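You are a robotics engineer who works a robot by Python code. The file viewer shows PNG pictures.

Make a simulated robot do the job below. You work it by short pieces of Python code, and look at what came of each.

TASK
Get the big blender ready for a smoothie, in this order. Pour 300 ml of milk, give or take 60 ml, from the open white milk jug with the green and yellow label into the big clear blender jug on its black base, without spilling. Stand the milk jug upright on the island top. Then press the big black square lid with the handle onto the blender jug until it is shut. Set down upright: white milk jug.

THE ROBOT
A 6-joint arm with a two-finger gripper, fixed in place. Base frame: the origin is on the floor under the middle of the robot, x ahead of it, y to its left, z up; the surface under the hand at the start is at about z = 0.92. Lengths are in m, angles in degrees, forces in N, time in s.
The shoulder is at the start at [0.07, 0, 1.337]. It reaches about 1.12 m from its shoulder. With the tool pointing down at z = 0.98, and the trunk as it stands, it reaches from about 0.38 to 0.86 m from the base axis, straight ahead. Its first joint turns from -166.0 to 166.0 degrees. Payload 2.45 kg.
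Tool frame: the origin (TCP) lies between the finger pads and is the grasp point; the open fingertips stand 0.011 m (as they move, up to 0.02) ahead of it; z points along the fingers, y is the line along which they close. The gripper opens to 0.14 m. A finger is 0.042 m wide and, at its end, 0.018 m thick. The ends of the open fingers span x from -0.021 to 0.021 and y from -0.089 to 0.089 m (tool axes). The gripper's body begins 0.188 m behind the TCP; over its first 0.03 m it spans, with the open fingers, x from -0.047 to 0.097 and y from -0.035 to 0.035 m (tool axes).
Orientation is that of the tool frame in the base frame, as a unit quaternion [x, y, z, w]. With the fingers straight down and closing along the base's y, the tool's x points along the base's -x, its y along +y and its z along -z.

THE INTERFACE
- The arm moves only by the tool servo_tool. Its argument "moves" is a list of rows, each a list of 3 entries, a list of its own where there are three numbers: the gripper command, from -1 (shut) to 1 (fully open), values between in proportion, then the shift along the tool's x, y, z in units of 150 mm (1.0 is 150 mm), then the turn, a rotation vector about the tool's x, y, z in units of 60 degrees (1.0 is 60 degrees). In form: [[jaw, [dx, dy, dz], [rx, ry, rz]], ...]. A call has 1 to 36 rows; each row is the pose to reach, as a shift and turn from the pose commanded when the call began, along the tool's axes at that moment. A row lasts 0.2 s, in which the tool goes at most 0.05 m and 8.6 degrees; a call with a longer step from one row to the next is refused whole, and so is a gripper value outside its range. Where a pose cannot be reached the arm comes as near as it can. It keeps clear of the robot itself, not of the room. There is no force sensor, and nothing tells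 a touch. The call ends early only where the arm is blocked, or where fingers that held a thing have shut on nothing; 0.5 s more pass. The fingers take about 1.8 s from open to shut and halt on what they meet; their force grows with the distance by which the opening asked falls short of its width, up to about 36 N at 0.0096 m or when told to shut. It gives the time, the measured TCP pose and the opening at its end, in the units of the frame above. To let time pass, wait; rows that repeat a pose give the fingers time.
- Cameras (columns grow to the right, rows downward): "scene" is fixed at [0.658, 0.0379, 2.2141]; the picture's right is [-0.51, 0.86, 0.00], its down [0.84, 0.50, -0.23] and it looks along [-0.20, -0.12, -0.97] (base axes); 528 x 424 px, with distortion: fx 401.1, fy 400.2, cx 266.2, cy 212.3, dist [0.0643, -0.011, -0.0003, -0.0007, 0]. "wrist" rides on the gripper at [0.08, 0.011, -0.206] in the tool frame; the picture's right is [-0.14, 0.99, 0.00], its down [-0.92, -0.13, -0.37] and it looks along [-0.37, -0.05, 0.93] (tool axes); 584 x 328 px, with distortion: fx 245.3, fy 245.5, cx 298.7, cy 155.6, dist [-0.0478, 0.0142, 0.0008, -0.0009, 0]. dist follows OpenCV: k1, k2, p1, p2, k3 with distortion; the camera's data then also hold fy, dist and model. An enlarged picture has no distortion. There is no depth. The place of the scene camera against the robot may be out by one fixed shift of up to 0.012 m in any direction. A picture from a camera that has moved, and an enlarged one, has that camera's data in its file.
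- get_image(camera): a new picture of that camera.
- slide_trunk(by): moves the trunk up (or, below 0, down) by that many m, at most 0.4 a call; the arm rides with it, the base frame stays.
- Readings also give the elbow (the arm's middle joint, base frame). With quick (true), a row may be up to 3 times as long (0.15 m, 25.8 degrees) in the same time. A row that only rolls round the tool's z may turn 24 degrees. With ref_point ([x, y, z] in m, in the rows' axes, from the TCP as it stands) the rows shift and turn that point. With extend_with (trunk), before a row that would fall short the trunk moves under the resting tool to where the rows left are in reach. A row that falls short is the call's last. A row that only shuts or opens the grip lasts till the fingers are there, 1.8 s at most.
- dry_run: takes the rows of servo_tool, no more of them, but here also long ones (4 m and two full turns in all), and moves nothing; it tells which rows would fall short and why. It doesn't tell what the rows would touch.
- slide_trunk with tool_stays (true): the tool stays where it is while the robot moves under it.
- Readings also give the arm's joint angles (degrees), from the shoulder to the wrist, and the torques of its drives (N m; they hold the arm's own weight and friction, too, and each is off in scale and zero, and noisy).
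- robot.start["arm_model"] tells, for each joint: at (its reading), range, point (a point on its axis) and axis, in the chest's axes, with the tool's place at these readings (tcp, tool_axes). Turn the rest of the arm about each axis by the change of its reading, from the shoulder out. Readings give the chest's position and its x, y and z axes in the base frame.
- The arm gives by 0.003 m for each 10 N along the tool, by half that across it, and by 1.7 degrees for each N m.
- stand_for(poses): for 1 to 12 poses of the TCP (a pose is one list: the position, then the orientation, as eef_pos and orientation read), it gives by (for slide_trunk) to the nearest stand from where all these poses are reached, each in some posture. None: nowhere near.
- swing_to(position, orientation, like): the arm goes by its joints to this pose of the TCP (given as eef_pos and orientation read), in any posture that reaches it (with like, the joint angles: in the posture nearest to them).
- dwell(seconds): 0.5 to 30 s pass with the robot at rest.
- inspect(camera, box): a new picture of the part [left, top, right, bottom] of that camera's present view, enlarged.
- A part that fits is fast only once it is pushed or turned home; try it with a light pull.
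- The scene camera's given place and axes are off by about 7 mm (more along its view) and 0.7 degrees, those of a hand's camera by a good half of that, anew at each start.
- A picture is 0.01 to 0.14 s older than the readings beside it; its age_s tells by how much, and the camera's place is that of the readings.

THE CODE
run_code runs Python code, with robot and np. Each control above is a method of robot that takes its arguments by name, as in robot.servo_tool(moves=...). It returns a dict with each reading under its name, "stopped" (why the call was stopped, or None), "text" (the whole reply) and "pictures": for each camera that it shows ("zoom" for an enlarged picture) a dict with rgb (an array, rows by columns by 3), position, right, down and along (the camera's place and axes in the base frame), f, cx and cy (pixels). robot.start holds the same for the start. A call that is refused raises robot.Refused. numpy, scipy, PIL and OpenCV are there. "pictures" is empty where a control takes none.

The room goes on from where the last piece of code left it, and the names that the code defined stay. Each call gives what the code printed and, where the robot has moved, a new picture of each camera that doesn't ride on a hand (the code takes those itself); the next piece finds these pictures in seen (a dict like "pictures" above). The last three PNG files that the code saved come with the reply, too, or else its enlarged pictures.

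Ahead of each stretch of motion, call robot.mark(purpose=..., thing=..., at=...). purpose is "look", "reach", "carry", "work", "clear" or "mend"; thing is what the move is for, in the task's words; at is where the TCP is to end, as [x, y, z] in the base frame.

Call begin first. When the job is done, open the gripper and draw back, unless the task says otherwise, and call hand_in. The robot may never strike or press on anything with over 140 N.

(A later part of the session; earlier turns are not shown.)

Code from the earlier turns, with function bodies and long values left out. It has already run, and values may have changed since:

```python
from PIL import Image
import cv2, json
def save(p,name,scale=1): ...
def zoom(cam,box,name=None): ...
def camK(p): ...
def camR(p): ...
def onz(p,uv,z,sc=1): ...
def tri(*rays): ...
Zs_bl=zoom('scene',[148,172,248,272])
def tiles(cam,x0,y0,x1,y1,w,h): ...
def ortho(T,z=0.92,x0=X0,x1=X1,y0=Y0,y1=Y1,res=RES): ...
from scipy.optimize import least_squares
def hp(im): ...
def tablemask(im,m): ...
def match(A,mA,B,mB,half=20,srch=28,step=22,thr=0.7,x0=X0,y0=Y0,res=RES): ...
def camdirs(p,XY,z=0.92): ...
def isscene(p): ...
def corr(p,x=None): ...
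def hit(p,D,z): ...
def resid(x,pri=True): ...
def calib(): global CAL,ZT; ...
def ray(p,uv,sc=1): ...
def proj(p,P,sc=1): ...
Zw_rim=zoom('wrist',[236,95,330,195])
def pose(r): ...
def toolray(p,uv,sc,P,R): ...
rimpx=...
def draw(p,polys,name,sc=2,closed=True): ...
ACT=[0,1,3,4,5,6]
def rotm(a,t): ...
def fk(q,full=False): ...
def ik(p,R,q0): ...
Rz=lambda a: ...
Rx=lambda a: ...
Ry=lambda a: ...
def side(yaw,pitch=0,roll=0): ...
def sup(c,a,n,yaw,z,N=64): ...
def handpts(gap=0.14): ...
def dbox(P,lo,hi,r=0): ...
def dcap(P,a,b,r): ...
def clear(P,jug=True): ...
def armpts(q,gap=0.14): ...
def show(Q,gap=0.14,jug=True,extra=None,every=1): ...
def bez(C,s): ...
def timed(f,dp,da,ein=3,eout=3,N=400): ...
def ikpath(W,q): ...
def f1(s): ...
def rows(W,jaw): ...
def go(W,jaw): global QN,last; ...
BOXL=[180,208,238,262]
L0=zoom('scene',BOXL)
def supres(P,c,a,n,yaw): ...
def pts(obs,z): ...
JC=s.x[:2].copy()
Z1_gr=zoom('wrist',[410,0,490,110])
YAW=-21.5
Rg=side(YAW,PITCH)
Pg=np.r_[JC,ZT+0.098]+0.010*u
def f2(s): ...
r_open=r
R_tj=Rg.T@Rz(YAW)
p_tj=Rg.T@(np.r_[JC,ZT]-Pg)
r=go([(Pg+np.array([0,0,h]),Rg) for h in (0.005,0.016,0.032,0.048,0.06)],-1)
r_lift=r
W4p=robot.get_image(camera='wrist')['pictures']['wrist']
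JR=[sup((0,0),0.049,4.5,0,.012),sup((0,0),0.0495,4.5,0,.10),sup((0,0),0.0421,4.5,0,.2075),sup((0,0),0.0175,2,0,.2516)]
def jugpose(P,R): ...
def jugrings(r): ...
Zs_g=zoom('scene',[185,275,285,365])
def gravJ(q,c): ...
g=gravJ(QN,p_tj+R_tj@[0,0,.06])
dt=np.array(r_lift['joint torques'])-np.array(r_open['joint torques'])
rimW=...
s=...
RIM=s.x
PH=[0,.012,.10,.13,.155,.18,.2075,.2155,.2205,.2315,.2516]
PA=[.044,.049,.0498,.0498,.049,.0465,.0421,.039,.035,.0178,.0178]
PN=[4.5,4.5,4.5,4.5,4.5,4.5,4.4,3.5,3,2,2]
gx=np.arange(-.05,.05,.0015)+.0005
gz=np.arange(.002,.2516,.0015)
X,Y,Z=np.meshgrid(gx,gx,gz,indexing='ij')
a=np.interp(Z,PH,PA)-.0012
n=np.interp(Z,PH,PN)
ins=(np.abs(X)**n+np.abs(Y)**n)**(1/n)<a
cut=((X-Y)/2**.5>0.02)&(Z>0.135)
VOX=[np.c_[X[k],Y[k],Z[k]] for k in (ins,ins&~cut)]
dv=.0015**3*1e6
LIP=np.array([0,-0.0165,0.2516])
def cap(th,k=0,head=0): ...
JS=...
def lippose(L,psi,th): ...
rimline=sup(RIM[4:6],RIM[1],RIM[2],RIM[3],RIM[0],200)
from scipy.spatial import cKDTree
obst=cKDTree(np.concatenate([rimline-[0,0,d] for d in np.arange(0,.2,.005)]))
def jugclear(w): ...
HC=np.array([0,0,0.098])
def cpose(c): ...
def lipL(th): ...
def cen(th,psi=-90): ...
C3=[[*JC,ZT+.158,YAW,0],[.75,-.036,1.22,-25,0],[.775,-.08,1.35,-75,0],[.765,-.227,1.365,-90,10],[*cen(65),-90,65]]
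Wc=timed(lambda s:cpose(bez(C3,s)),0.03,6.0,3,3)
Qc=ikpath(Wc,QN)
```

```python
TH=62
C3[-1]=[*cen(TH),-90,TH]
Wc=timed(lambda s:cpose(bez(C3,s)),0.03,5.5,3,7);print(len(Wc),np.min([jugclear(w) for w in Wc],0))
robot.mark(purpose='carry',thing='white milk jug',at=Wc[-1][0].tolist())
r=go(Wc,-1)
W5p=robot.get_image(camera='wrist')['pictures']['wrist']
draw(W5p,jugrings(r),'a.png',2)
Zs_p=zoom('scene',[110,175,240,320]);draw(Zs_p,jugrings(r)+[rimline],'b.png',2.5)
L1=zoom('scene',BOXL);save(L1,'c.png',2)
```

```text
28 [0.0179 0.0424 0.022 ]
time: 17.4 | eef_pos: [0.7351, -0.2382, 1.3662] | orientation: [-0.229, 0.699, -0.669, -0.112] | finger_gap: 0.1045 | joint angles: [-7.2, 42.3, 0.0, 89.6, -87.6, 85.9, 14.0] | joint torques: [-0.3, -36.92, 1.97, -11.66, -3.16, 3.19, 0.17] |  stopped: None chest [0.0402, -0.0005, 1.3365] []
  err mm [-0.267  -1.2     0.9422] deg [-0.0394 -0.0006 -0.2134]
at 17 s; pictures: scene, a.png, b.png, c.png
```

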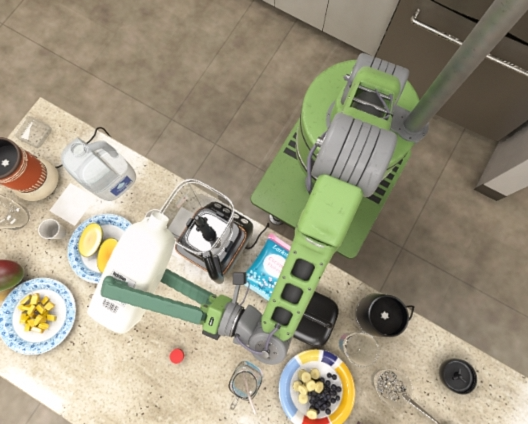

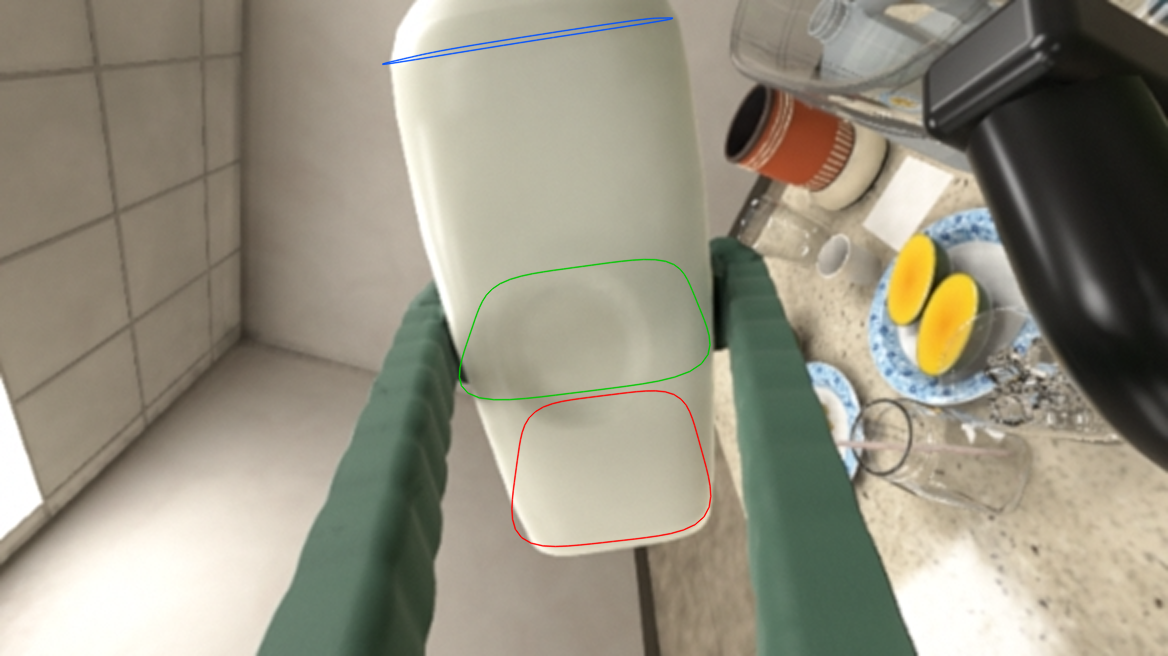

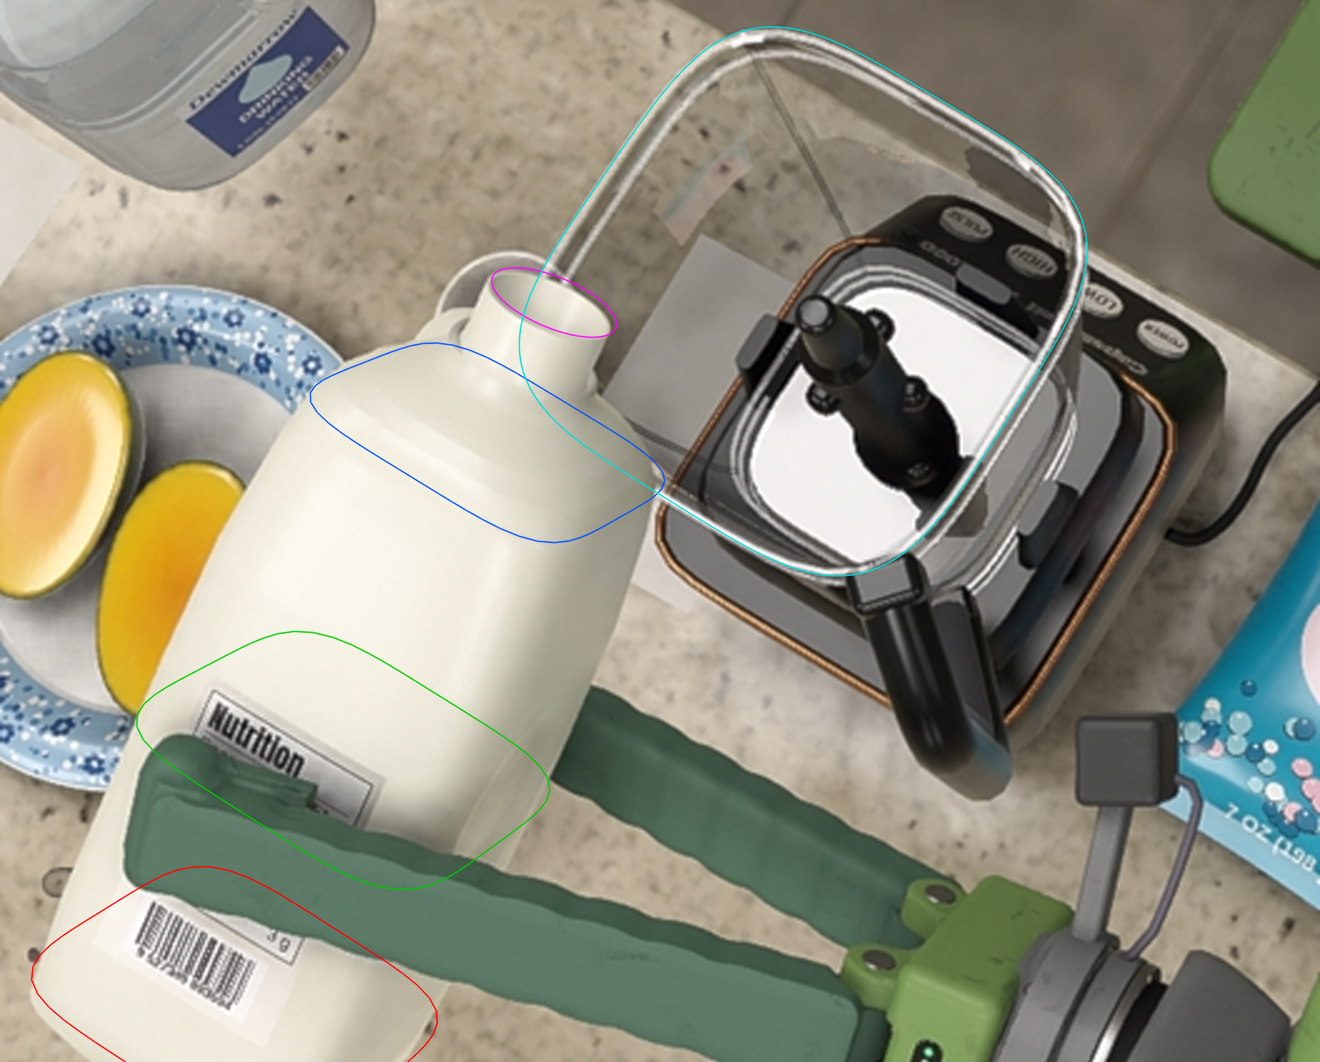

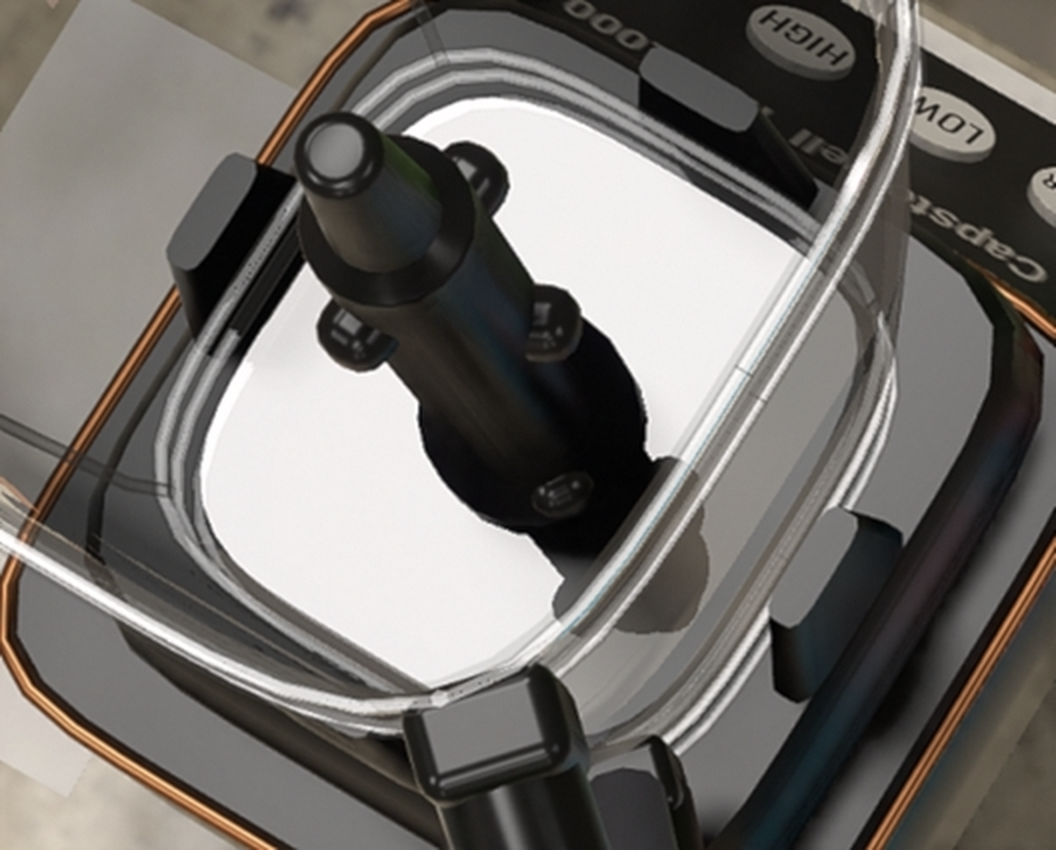

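```python
def lipL(th):
    k=np.clip((th-62)/10,0,1)
    return np.array([.592-.004*k,-.227+.003*k,np.interp(th,[50,60,65,70,75,80,90],[1.447,1.426,1.418,1.412,1.407,1.403,1.397])])
def tilt(to,rate,ein=1,eout=2,hold=0):
    global TH
    a=TH;W=timed(lambda s:lippose(lipL(a+(to-a)*s),-90,a+(to-a)*s),0.03,rate,ein,eout,60)
    print(len(W),'rows; clear',np.min([jugclear(w) for w in W],0))
    robot.mark(purpose='work',thing='pour milk from the white milk jug into the blender jug',at=W[-1][0].tolist())
    r=go(W,-1);TH=to
    if hold: r=robot.dwell(seconds=hold);print(r['time'],r['joint torques'])
    return r
r=tilt(78,1.6,1,6)
Zs_p=zoom('scene',[140,175,245,275]);save(Zs_p,'b.png',2.5)
L2=zoom('scene',BOXL);save(L2,'c.png',2)
```

```text
14 rows; clear [0.0162 0.0543 0.0242]
time: 20.6 | eef_pos: [0.7412, -0.2343, 1.3891] | orientation: [-0.135, 0.708, -0.693, -0.015] | finger_gap: 0.1045 | joint angles: [-7.5, 41.6, 0.0, 89.2, -89.9, 87.1, 28.7] | joint torques: [-0.74, -36.67, 1.89, -11.81, -3.26, 3.15, 0.19] |  stopped: None chest [0.0401, -0.0005, 1.3365] []
  err mm [-0.474  -0.3     0.2958] deg [ 0.129   0.2375 -0.2223]
at 21 s; pictures: scene, b.png, c.png
```

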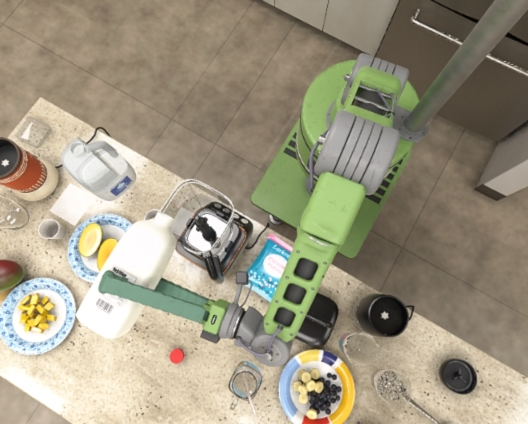

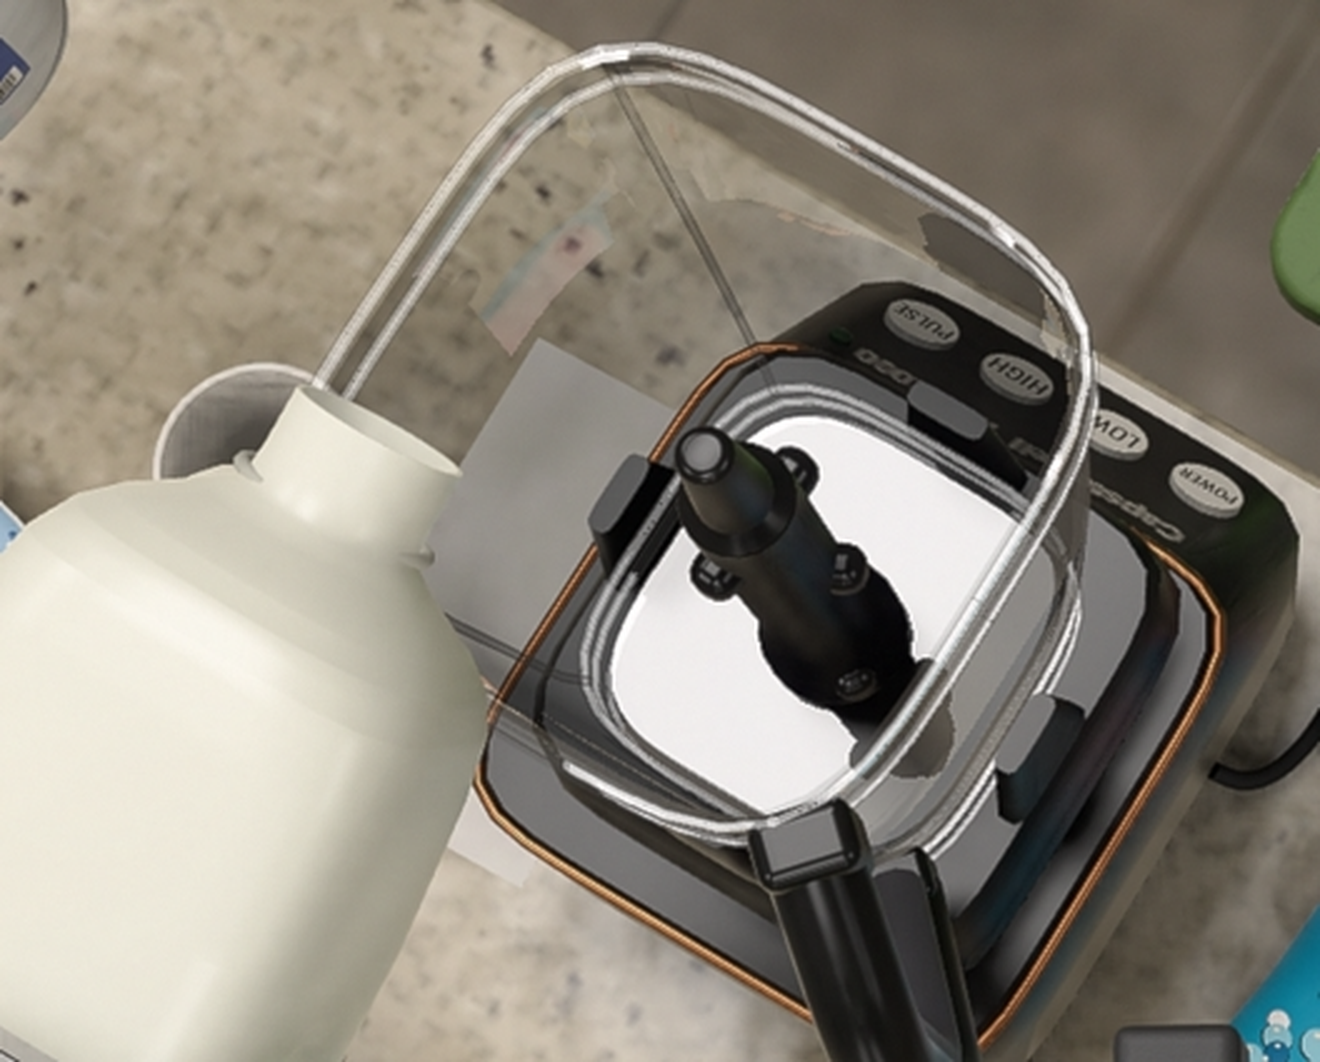

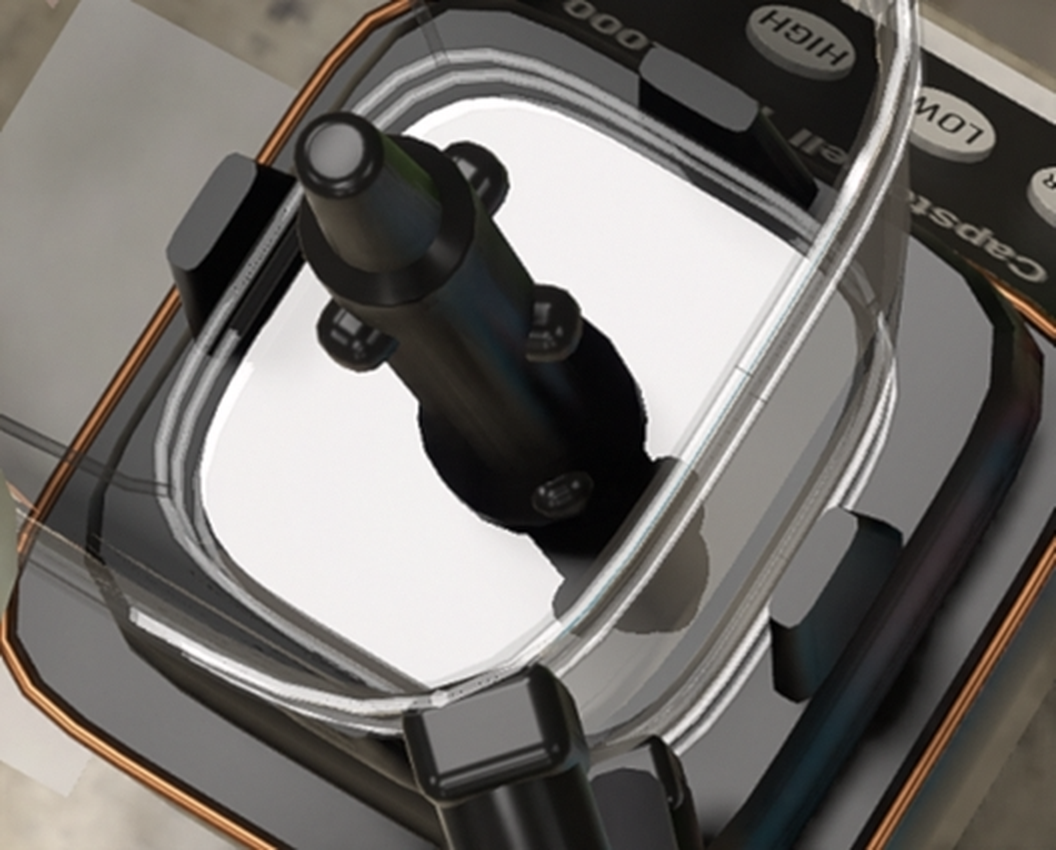

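```python
r=tilt(82.5,1.0,1,1)
def look():
    global Zs_p,L3
    r=robot.inspect(camera='scene',box=[140,175,245,275]);Zs_p=r['pictures']['zoom'];print(r['text'][:200])
    L3=zoom('scene',BOXL)
    save(Zs_p,'b.png',2.5);save(L3,'c.png',2)
look()
```

```text
6 rows; clear [0.0174 0.0556 0.04  ]
time: 22.6 | eef_pos: [0.7425, -0.2341, 1.4] | orientation: [-0.106, 0.707, -0.699, 0.014] | finger_gap: 0.1045 | joint angles: [-7.5, 41.2, 0.0, 89.0, -90.5, 87.4, 32.8] | joint torques: [0.59, -36.28, 1.84, -12.06, -3.2, 3.04, -0.04] |  stopped: None chest [0.0403, -0.0006, 1.3365] []
  err mm [ 0.0604 -0.1     2.19  ] deg [-0.0198 -0.0115 -0.2421]
4.25 times; it has an f, cx and cy of its own
at 24 s; pictures: scene, b.png, c.png
```

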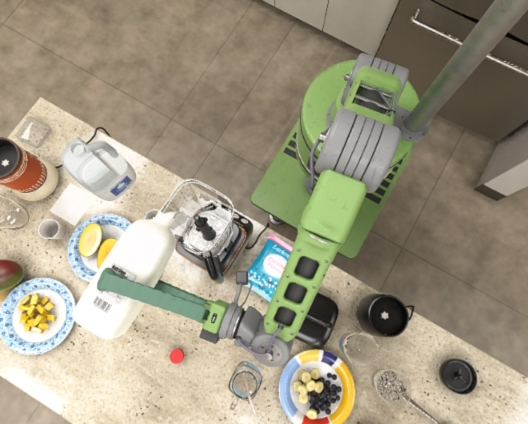

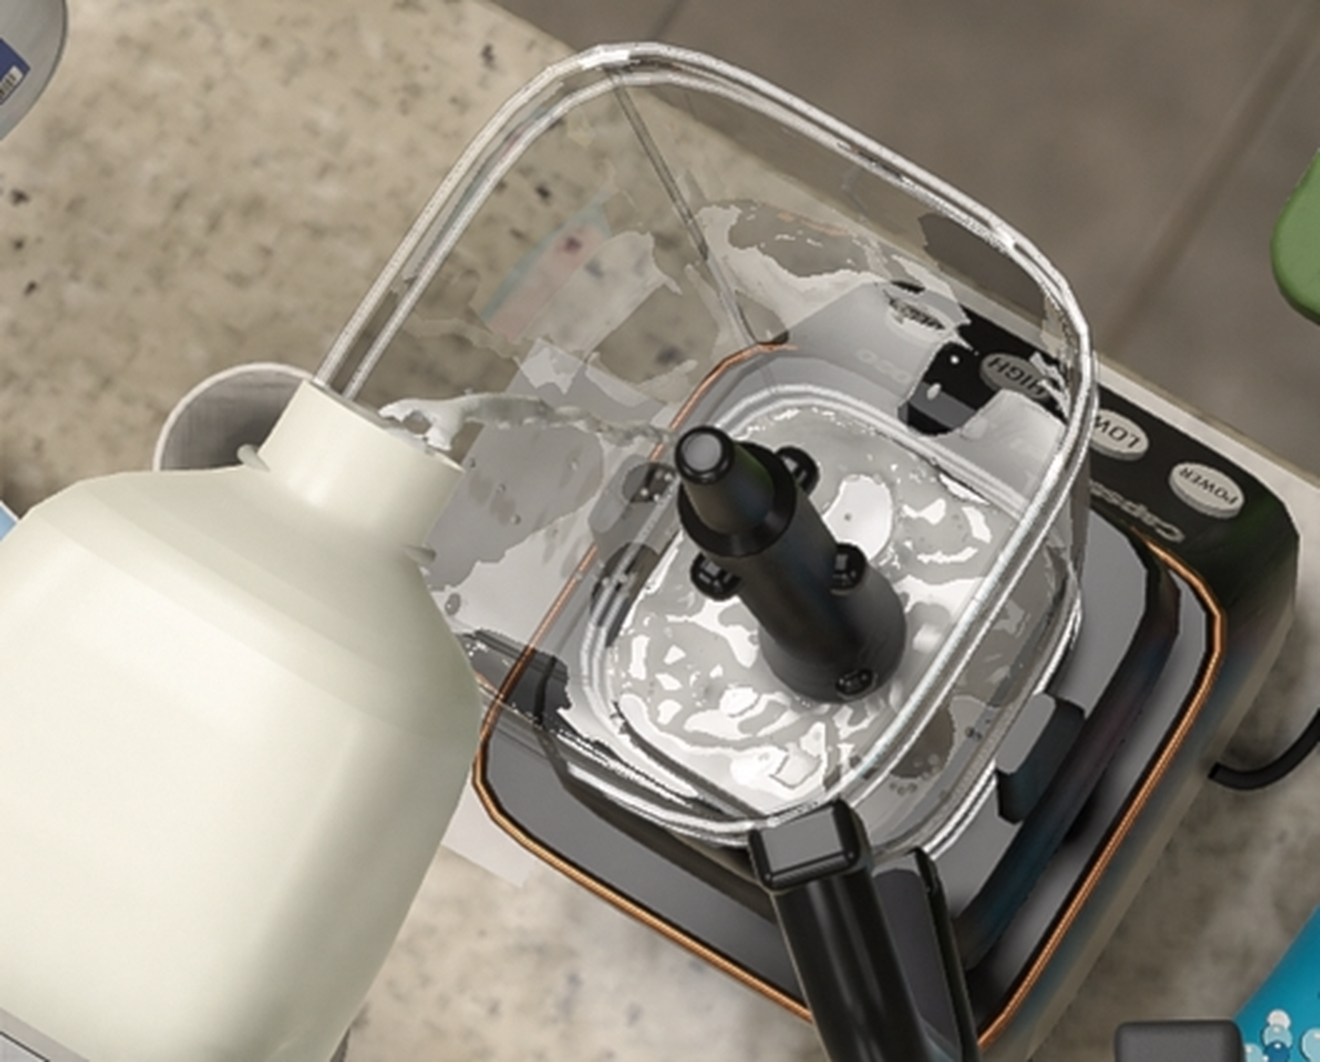

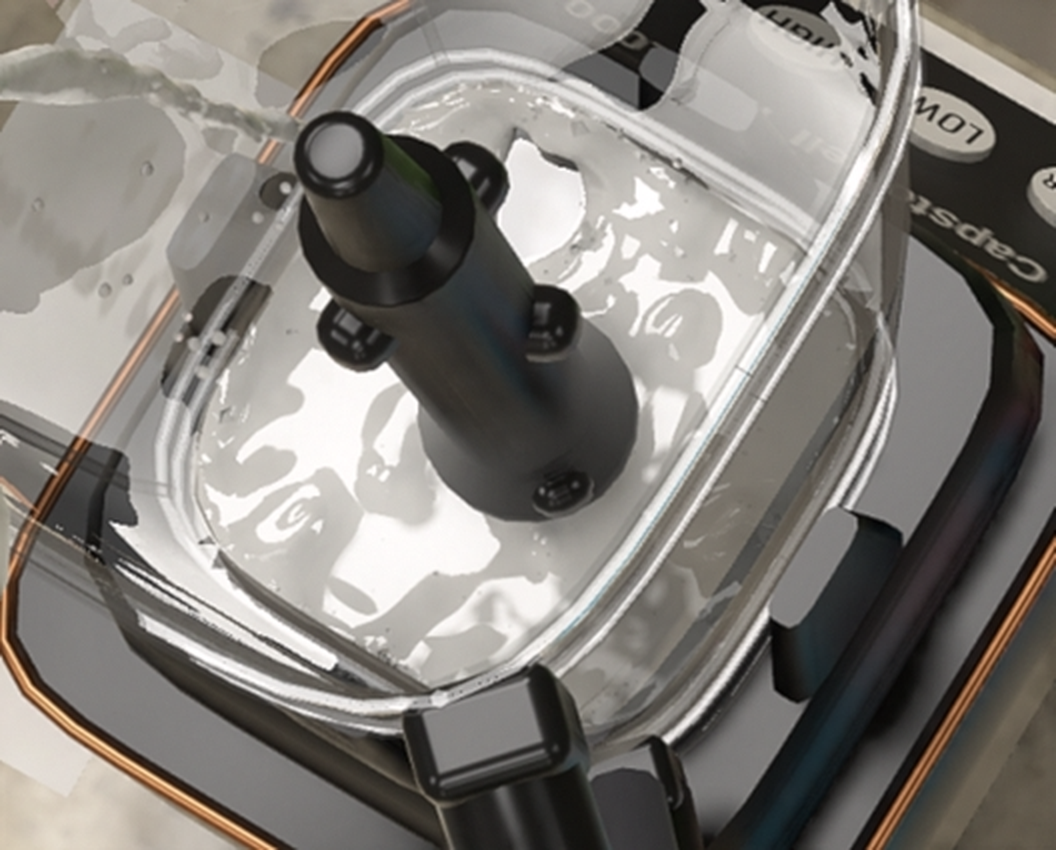

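```python
La=L3
r=robot.get_image(camera='scene');print(r['taken'])
look();Lb=L3
print('low knob',tri(ray(L0,(703,615),2.5),ray(Z1_gr,(730,700),2.5)))
BC=np.array([0.5542,-0.1947])
for nm,o in [('empty',[(L1,2,[(418,425),(432,475),(470,512),(520,530),(647,425),(635,375),(605,335)])]),('a',[(La,2,[(419,425),(440,480),(480,510),(525,521),(600,492),(638,420),(628,372),(600,335)])])]:
    s=least_squares(lambda x:supres(pts(o,x[0]),BC,x[1],2,0),[1.11,.02],x_scale=[.01,.01]);print(nm,s.x,np.abs(s.fun).max())
```

```text
4.25 times; it has an f, cx and cy of its own
low knob (array([ 0.5644, -0.1801,  1.1319]), [0.0001, 0.0001])
empty [1.1165 0.0199] 0.0010555933108806967
a [1.1212 0.019 ] 0.0010736529763544882
at 29 s; pictures: b.png, c.png
```

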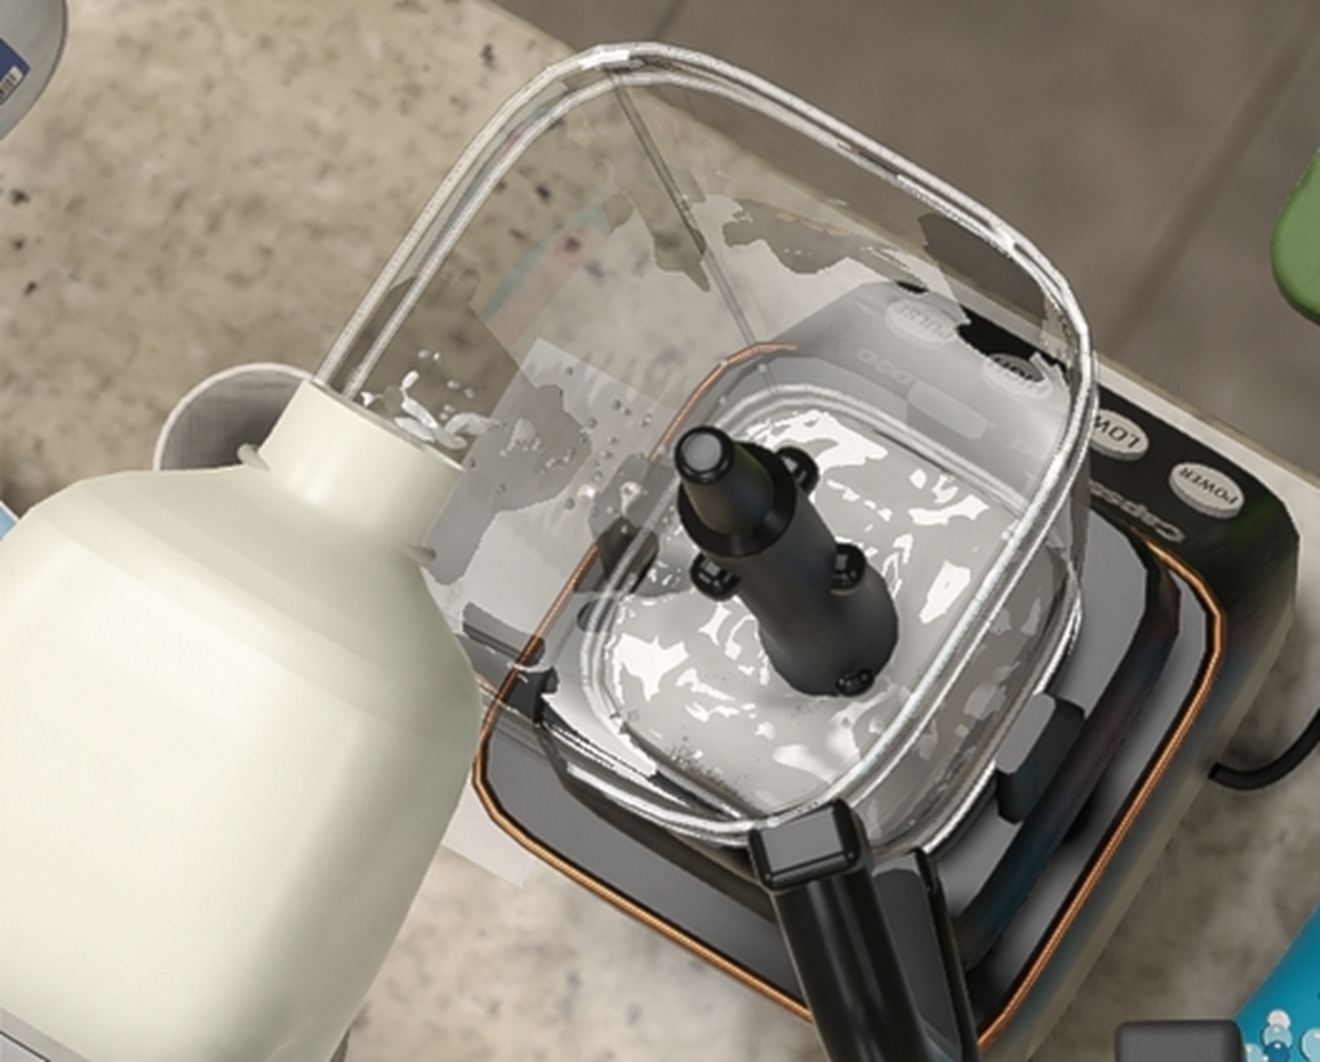

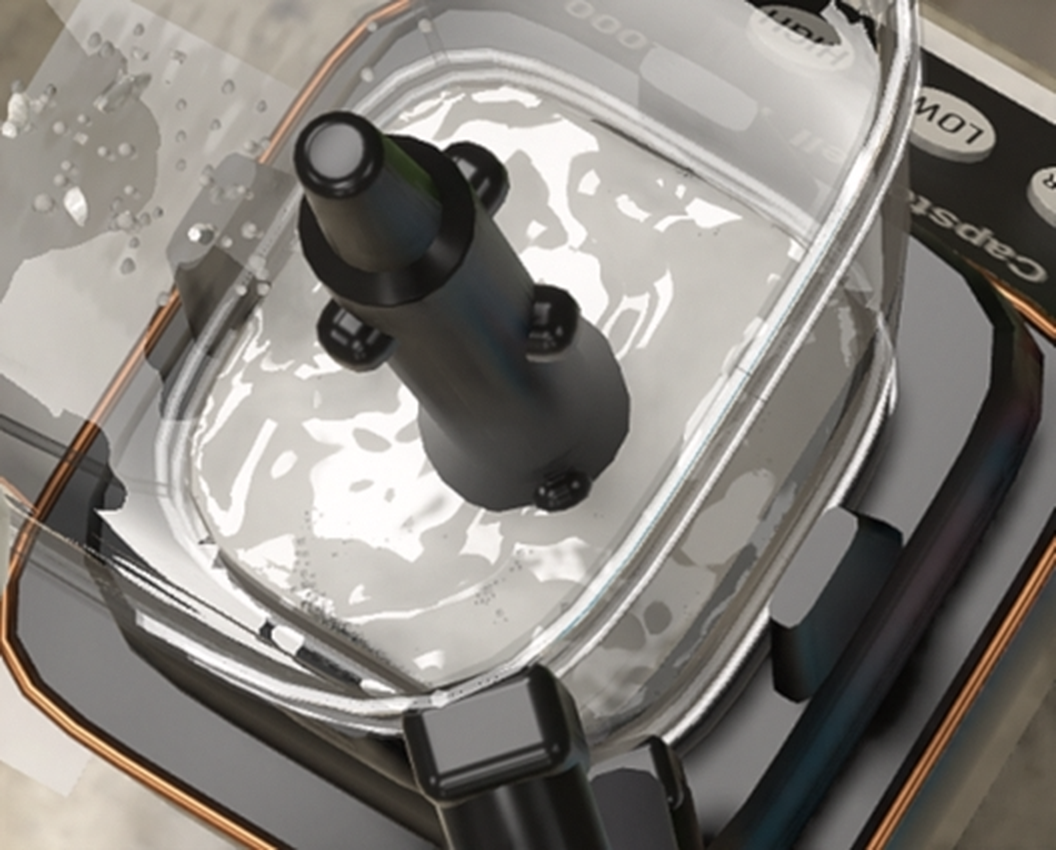

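```python
r=tilt(86.0,1.0,1,1)
r=robot.dwell(seconds=1.5);print(r['time'])
Lc=zoom('scene',BOXL)
Zs_p=zoom('scene',[140,175,245,275])
save(Zs_p,'b.png',2);save(Lc,'c.png',2)
o=[(Lb,2,[(420,425),(440,472),(480,503),(512,510),(600,470),(630,405),(620,365),(596,330)])]
s=least_squares(lambda x:supres(pts(o,x[0]),BC,x[1],2,0),[1.11,.02],x_scale=[.01,.01]);print(s.x,np.abs(s.fun).max())
```

```text
5 rows; clear [0.0187 0.0567 0.046 ]
time: 30.7 | eef_pos: [0.7424, -0.2353, 1.4054] | orientation: [-0.086, 0.707, -0.701, 0.036] | finger_gap: 0.1045 | joint angles: [-7.5, 40.6, 0.0, 89.2, -91.0, 87.6, 35.9] | joint torques: [-0.17, -35.43, 1.48, -11.99, -3.05, 2.96, -0.07] |  stopped: None chest [0.0403, -0.0005, 1.3365] []
  err mm [ 0.0232 -1.3     0.2548] deg [ 0.1278  0.0794 -0.1001]
32.5
[1.1287 0.0183] 0.0006603328421097183
at 34 s; pictures: scene, b.png, c.png
```

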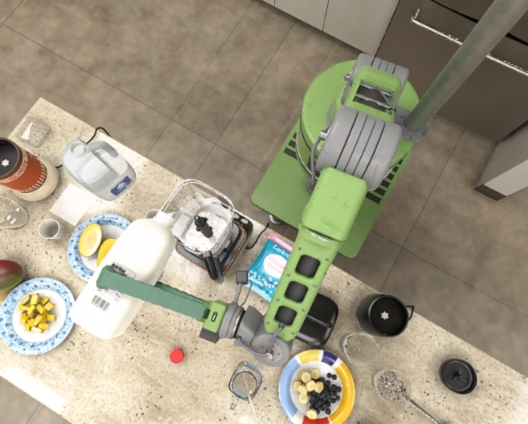

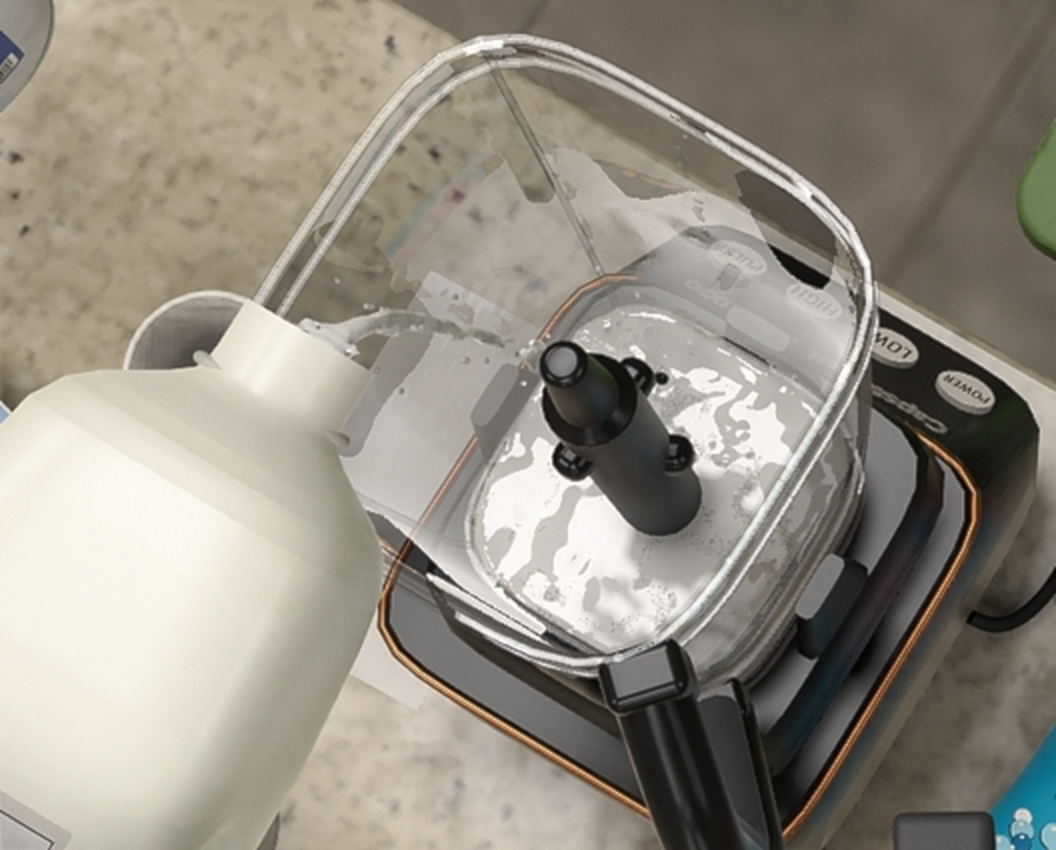

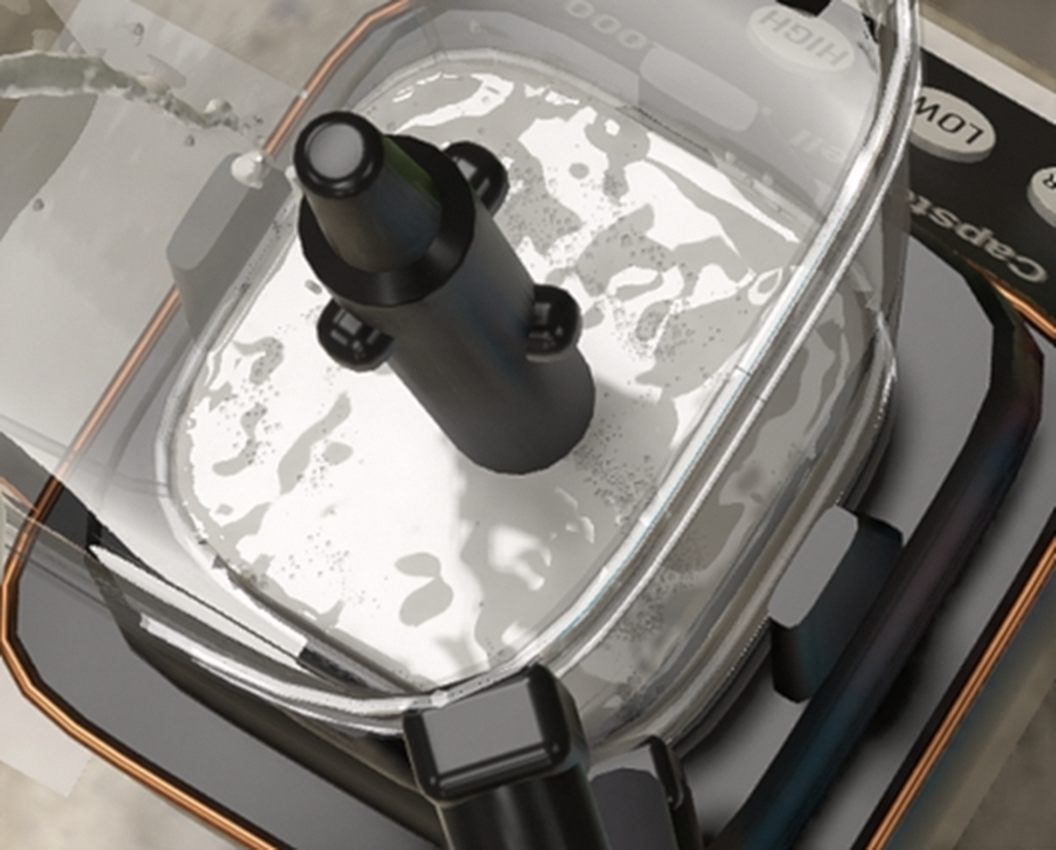

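```python
from scipy.ndimage import map_coordinates
def coledge(p,z0=1.147,angs=range(-10,125,5)):
    g=cv2.cvtColor(np.asarray(p['rgb']).astype(np.uint8),cv2.COLOR_RGB2GRAY).astype(float)
    c=proj(p,[*BC,z0])[0];rr=np.arange(25,65,.1);out=[]
    for a in np.radians(list(angs)):
        v=map_coordinates(g,[c[1]+rr*np.sin(a),c[0]+rr*np.cos(a)],order=1)
        k=np.argmax(v>135)
        if k<30 or k>len(rr)-31: continue
        th=(v[k-25]+v[k+25])/2;k=k-25+np.argmax(v[k-25:]>th)
        out.append((c[0]+rr[k]*np.cos(a),c[1]+rr[k]*np.sin(a)))
    return out
def vol(z): return float(np.interp(z,[1.1165,1.1435,1.1661],[0,250,500]))
def level(p,rfix=None):
    o=[(p,1,coledge(p))]
    s=least_squares(lambda x:supres(pts(o,x[0]),BC,rfix or x[1],2,0)*1000,[1.14,.016],x_scale=[.01,.01],loss='soft_l1',f_scale=.2)
    return s.x,vol(s.x[0]),np.abs(s.fun).max()
def axisdist(p,uv,sc):
    o,v=ray(p,uv,sc);n=np.cross(v,[0,0,1]);n/=np.linalg.norm(n);t=(BC-o[:2])@v[:2]/(v[:2]@v[:2]);return (np.r_[BC,0]-o)@n,(o+t*v)[2]
Ld=zoom('scene',BOXL)
e=[axisdist(Z1_gr,uv,2.5) for uv in [(757,560),(934,590),(860,0),(1092,0)]];print(e);RS=abs(e[0][0]-e[1][0])/2
print('Lc',level(Lc),level(Lc,RS));lv=level(Ld);lv2=level(Ld,RS);print('Ld',lv,lv2,RS)
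if (lv[1]+lv2[1])/2>285:
    r=tilt(74,3.0,1,1)
    Le=zoom('scene',BOXL);print('Le',level(Le),level(Le,RS));save(Le,'b.png',2)
save(Ld,'c.png',2)
```

```text
[(np.float64(0.013867283952060997), np.float64(1.154755464546471)), (np.float64(-0.013158085082404566), np.float64(1.148936984564659)), (np.float64(0.013752728866454145), np.float64(1.248571355371076)), (np.float64(-0.012510191144358357), np.float64(1.2447799542031686))]
Lc (array([1.1322, 0.0132]), 145.46081088404816, np.float64(3.875801707212108)) (array([1.1343, 0.016 ]), 164.55923683076162, np.float64(3.9811968222165754))
Ld (array([1.1206, 0.0116]), 38.0350972071828, np.float64(4.095278320339492)) (array([1.1319, 0.016 ]), 142.41313567996943, np.float64(4.581086891269543)) 0.013512684517232781
at 38 s; pictures: c.png
```

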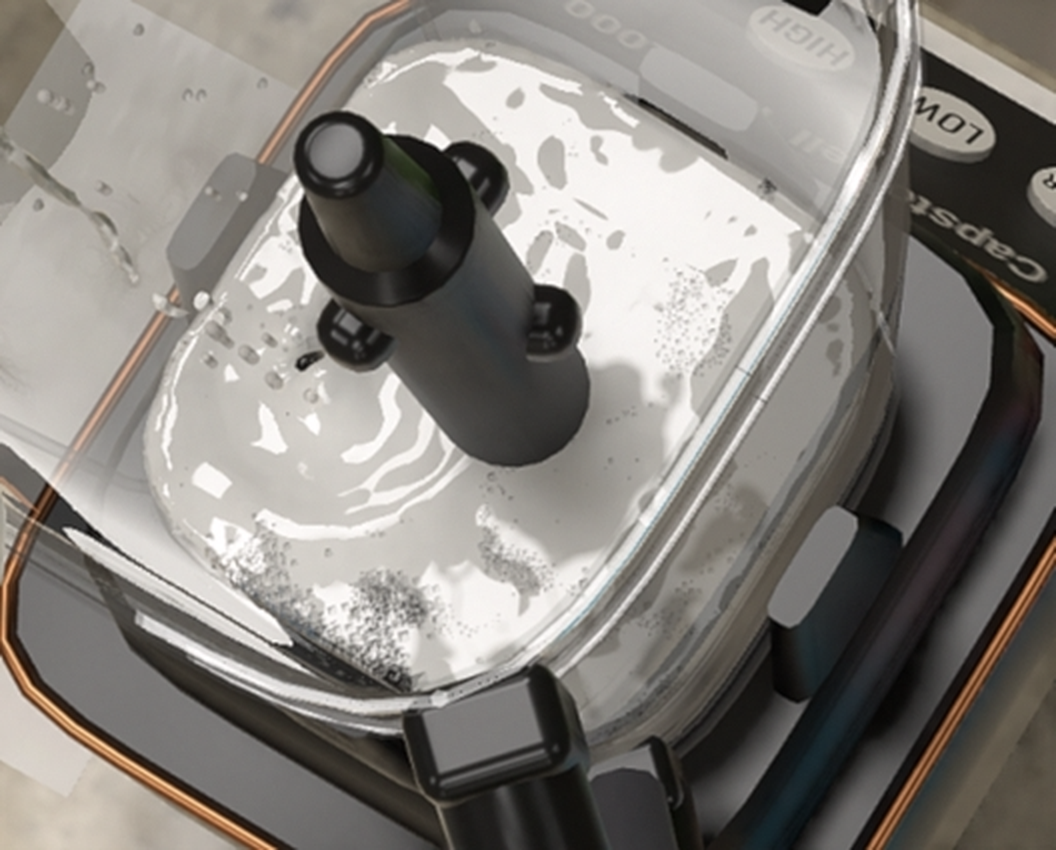

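```python
Le=zoom('scene',BOXL)
ims=[]
for p in (Lc,Ld,Le):
    E=coledge(p);im=cv2.resize(np.asarray(p['rgb']).astype(np.uint8),None,fx=4,fy=4,interpolation=cv2.INTER_CUBIC)
    for e_ in E: cv2.circle(im,(int((e_[0]+.5)*4),int((e_[1]+.5)*4)),2,(255,0,0),-1)
    for z,c in ((1.1435,(0,200,0)),(1.153,(0,0,255))): cv2.polylines(im,[np.round(proj(p,sup(BC,RS,2,0,z),4)).astype(np.int32)],True,c,1)
    ims.append(im[560:1060,780:1280])
Image.fromarray(np.concatenate(ims,1)).save('a.png');save(Le,'c.png',2)
```

```text
at 42 s; pictures: a.png, c.png
```

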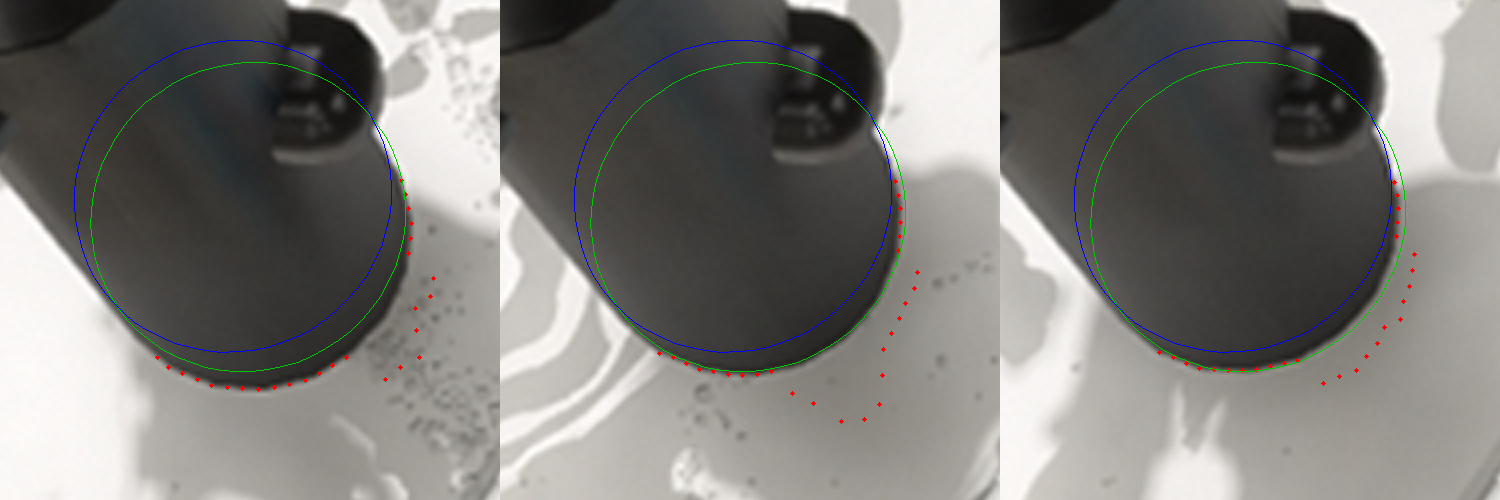

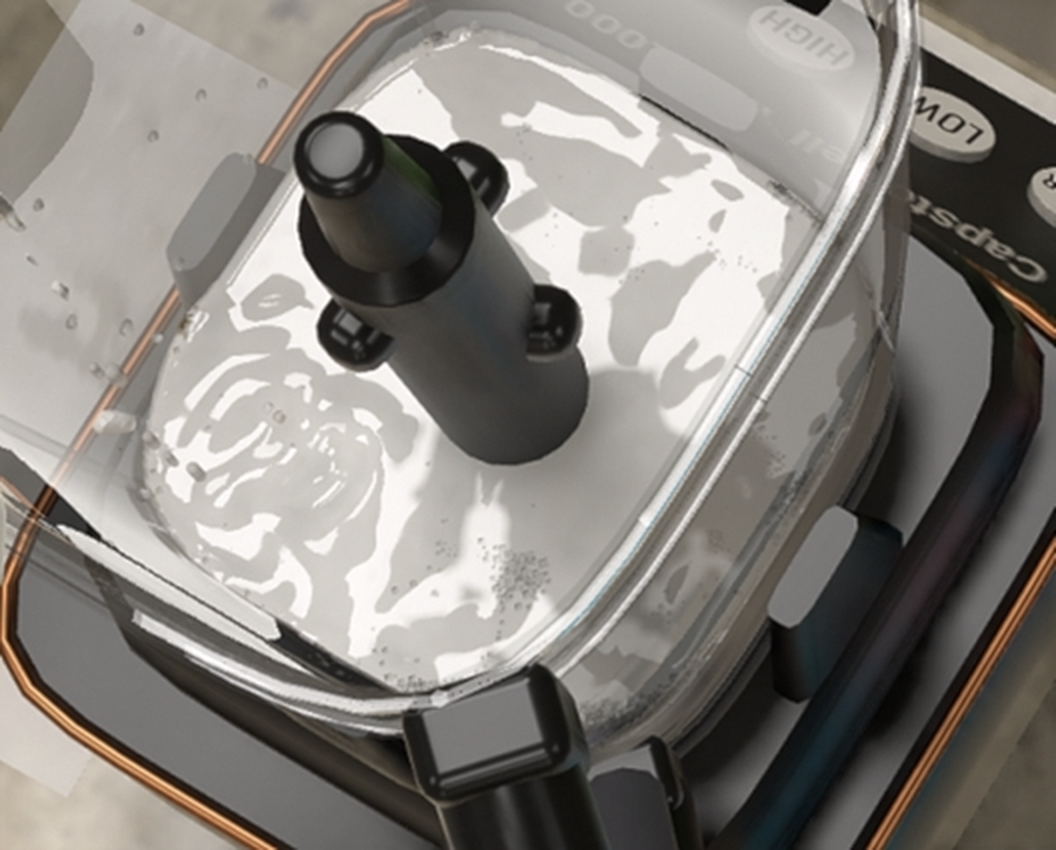

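```python
def coledge(p,z0=1.145,angs=range(-10,120,5)):
    g=cv2.cvtColor(np.asarray(p['rgb']).astype(np.uint8),cv2.COLOR_RGB2GRAY).astype(float)
    c=proj(p,[*BC,z0])[0];s=p['f']/3160;rr=np.arange(32*s,52*s,.1);out=[]
    for a in np.radians(list(angs)):
        v=map_coordinates(g,[c[1]+rr*np.sin(a),c[0]+rr*np.cos(a)],order=3)
        k=np.argmax(v[10:]-v[:-10])+5
        out.append((c[0]+rr[k]*np.cos(a),c[1]+rr[k]*np.sin(a)))
    return out
Lf=zoom('scene',BOXL)
for nm,p in (('c',Lc),('d',Ld),('e',Le),('f',Lf)): print(nm,level(p),level(p,RS)[:2])
ol=[(Le,2,[(160,372),(200,310),(250,238),(290,178),(360,90),(400,52),(140,450),(450,31),(520,42),(620,88),(700,135),(780,188),(170,535),(215,580),(300,640)])]
s=least_squares(lambda x:supres(pts(ol,x[0]),BC,x[1],x[2],-0.3),[1.14,.055,4],x_scale=[.01,.01,1]);print('outline',s.x,vol(s.x[0]),np.abs(s.fun).max())
draw(Lf,[sup(BC,s.x[1],s.x[2],-.3,s.x[0])],'c.png',2.5)
```

```text
c (array([1.1353, 0.0132]), 173.910489991099, np.float64(0.5881783496939318)) (array([1.1367, 0.016 ]), 186.57697667246163)
d (array([1.1401, 0.0129]), 218.45356041357954, np.float64(0.5018472408023569)) (array([1.1432, 0.016 ]), 247.0678728036326)
e (array([1.144 , 0.0132]), 256.05134870822604, np.float64(0.557657680531903)) (array([1.1454, 0.016 ]), 271.1114226996579)
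f (array([1.1498, 0.0139]), 319.7962268966349, np.float64(0.44988203812775657)) (array([1.1479, 0.016 ]), 298.207463096643)
outline [1.1388 0.0548 4.1933] 206.33985850406873 0.0010438345792022283
at 46 s; pictures: c.png
```

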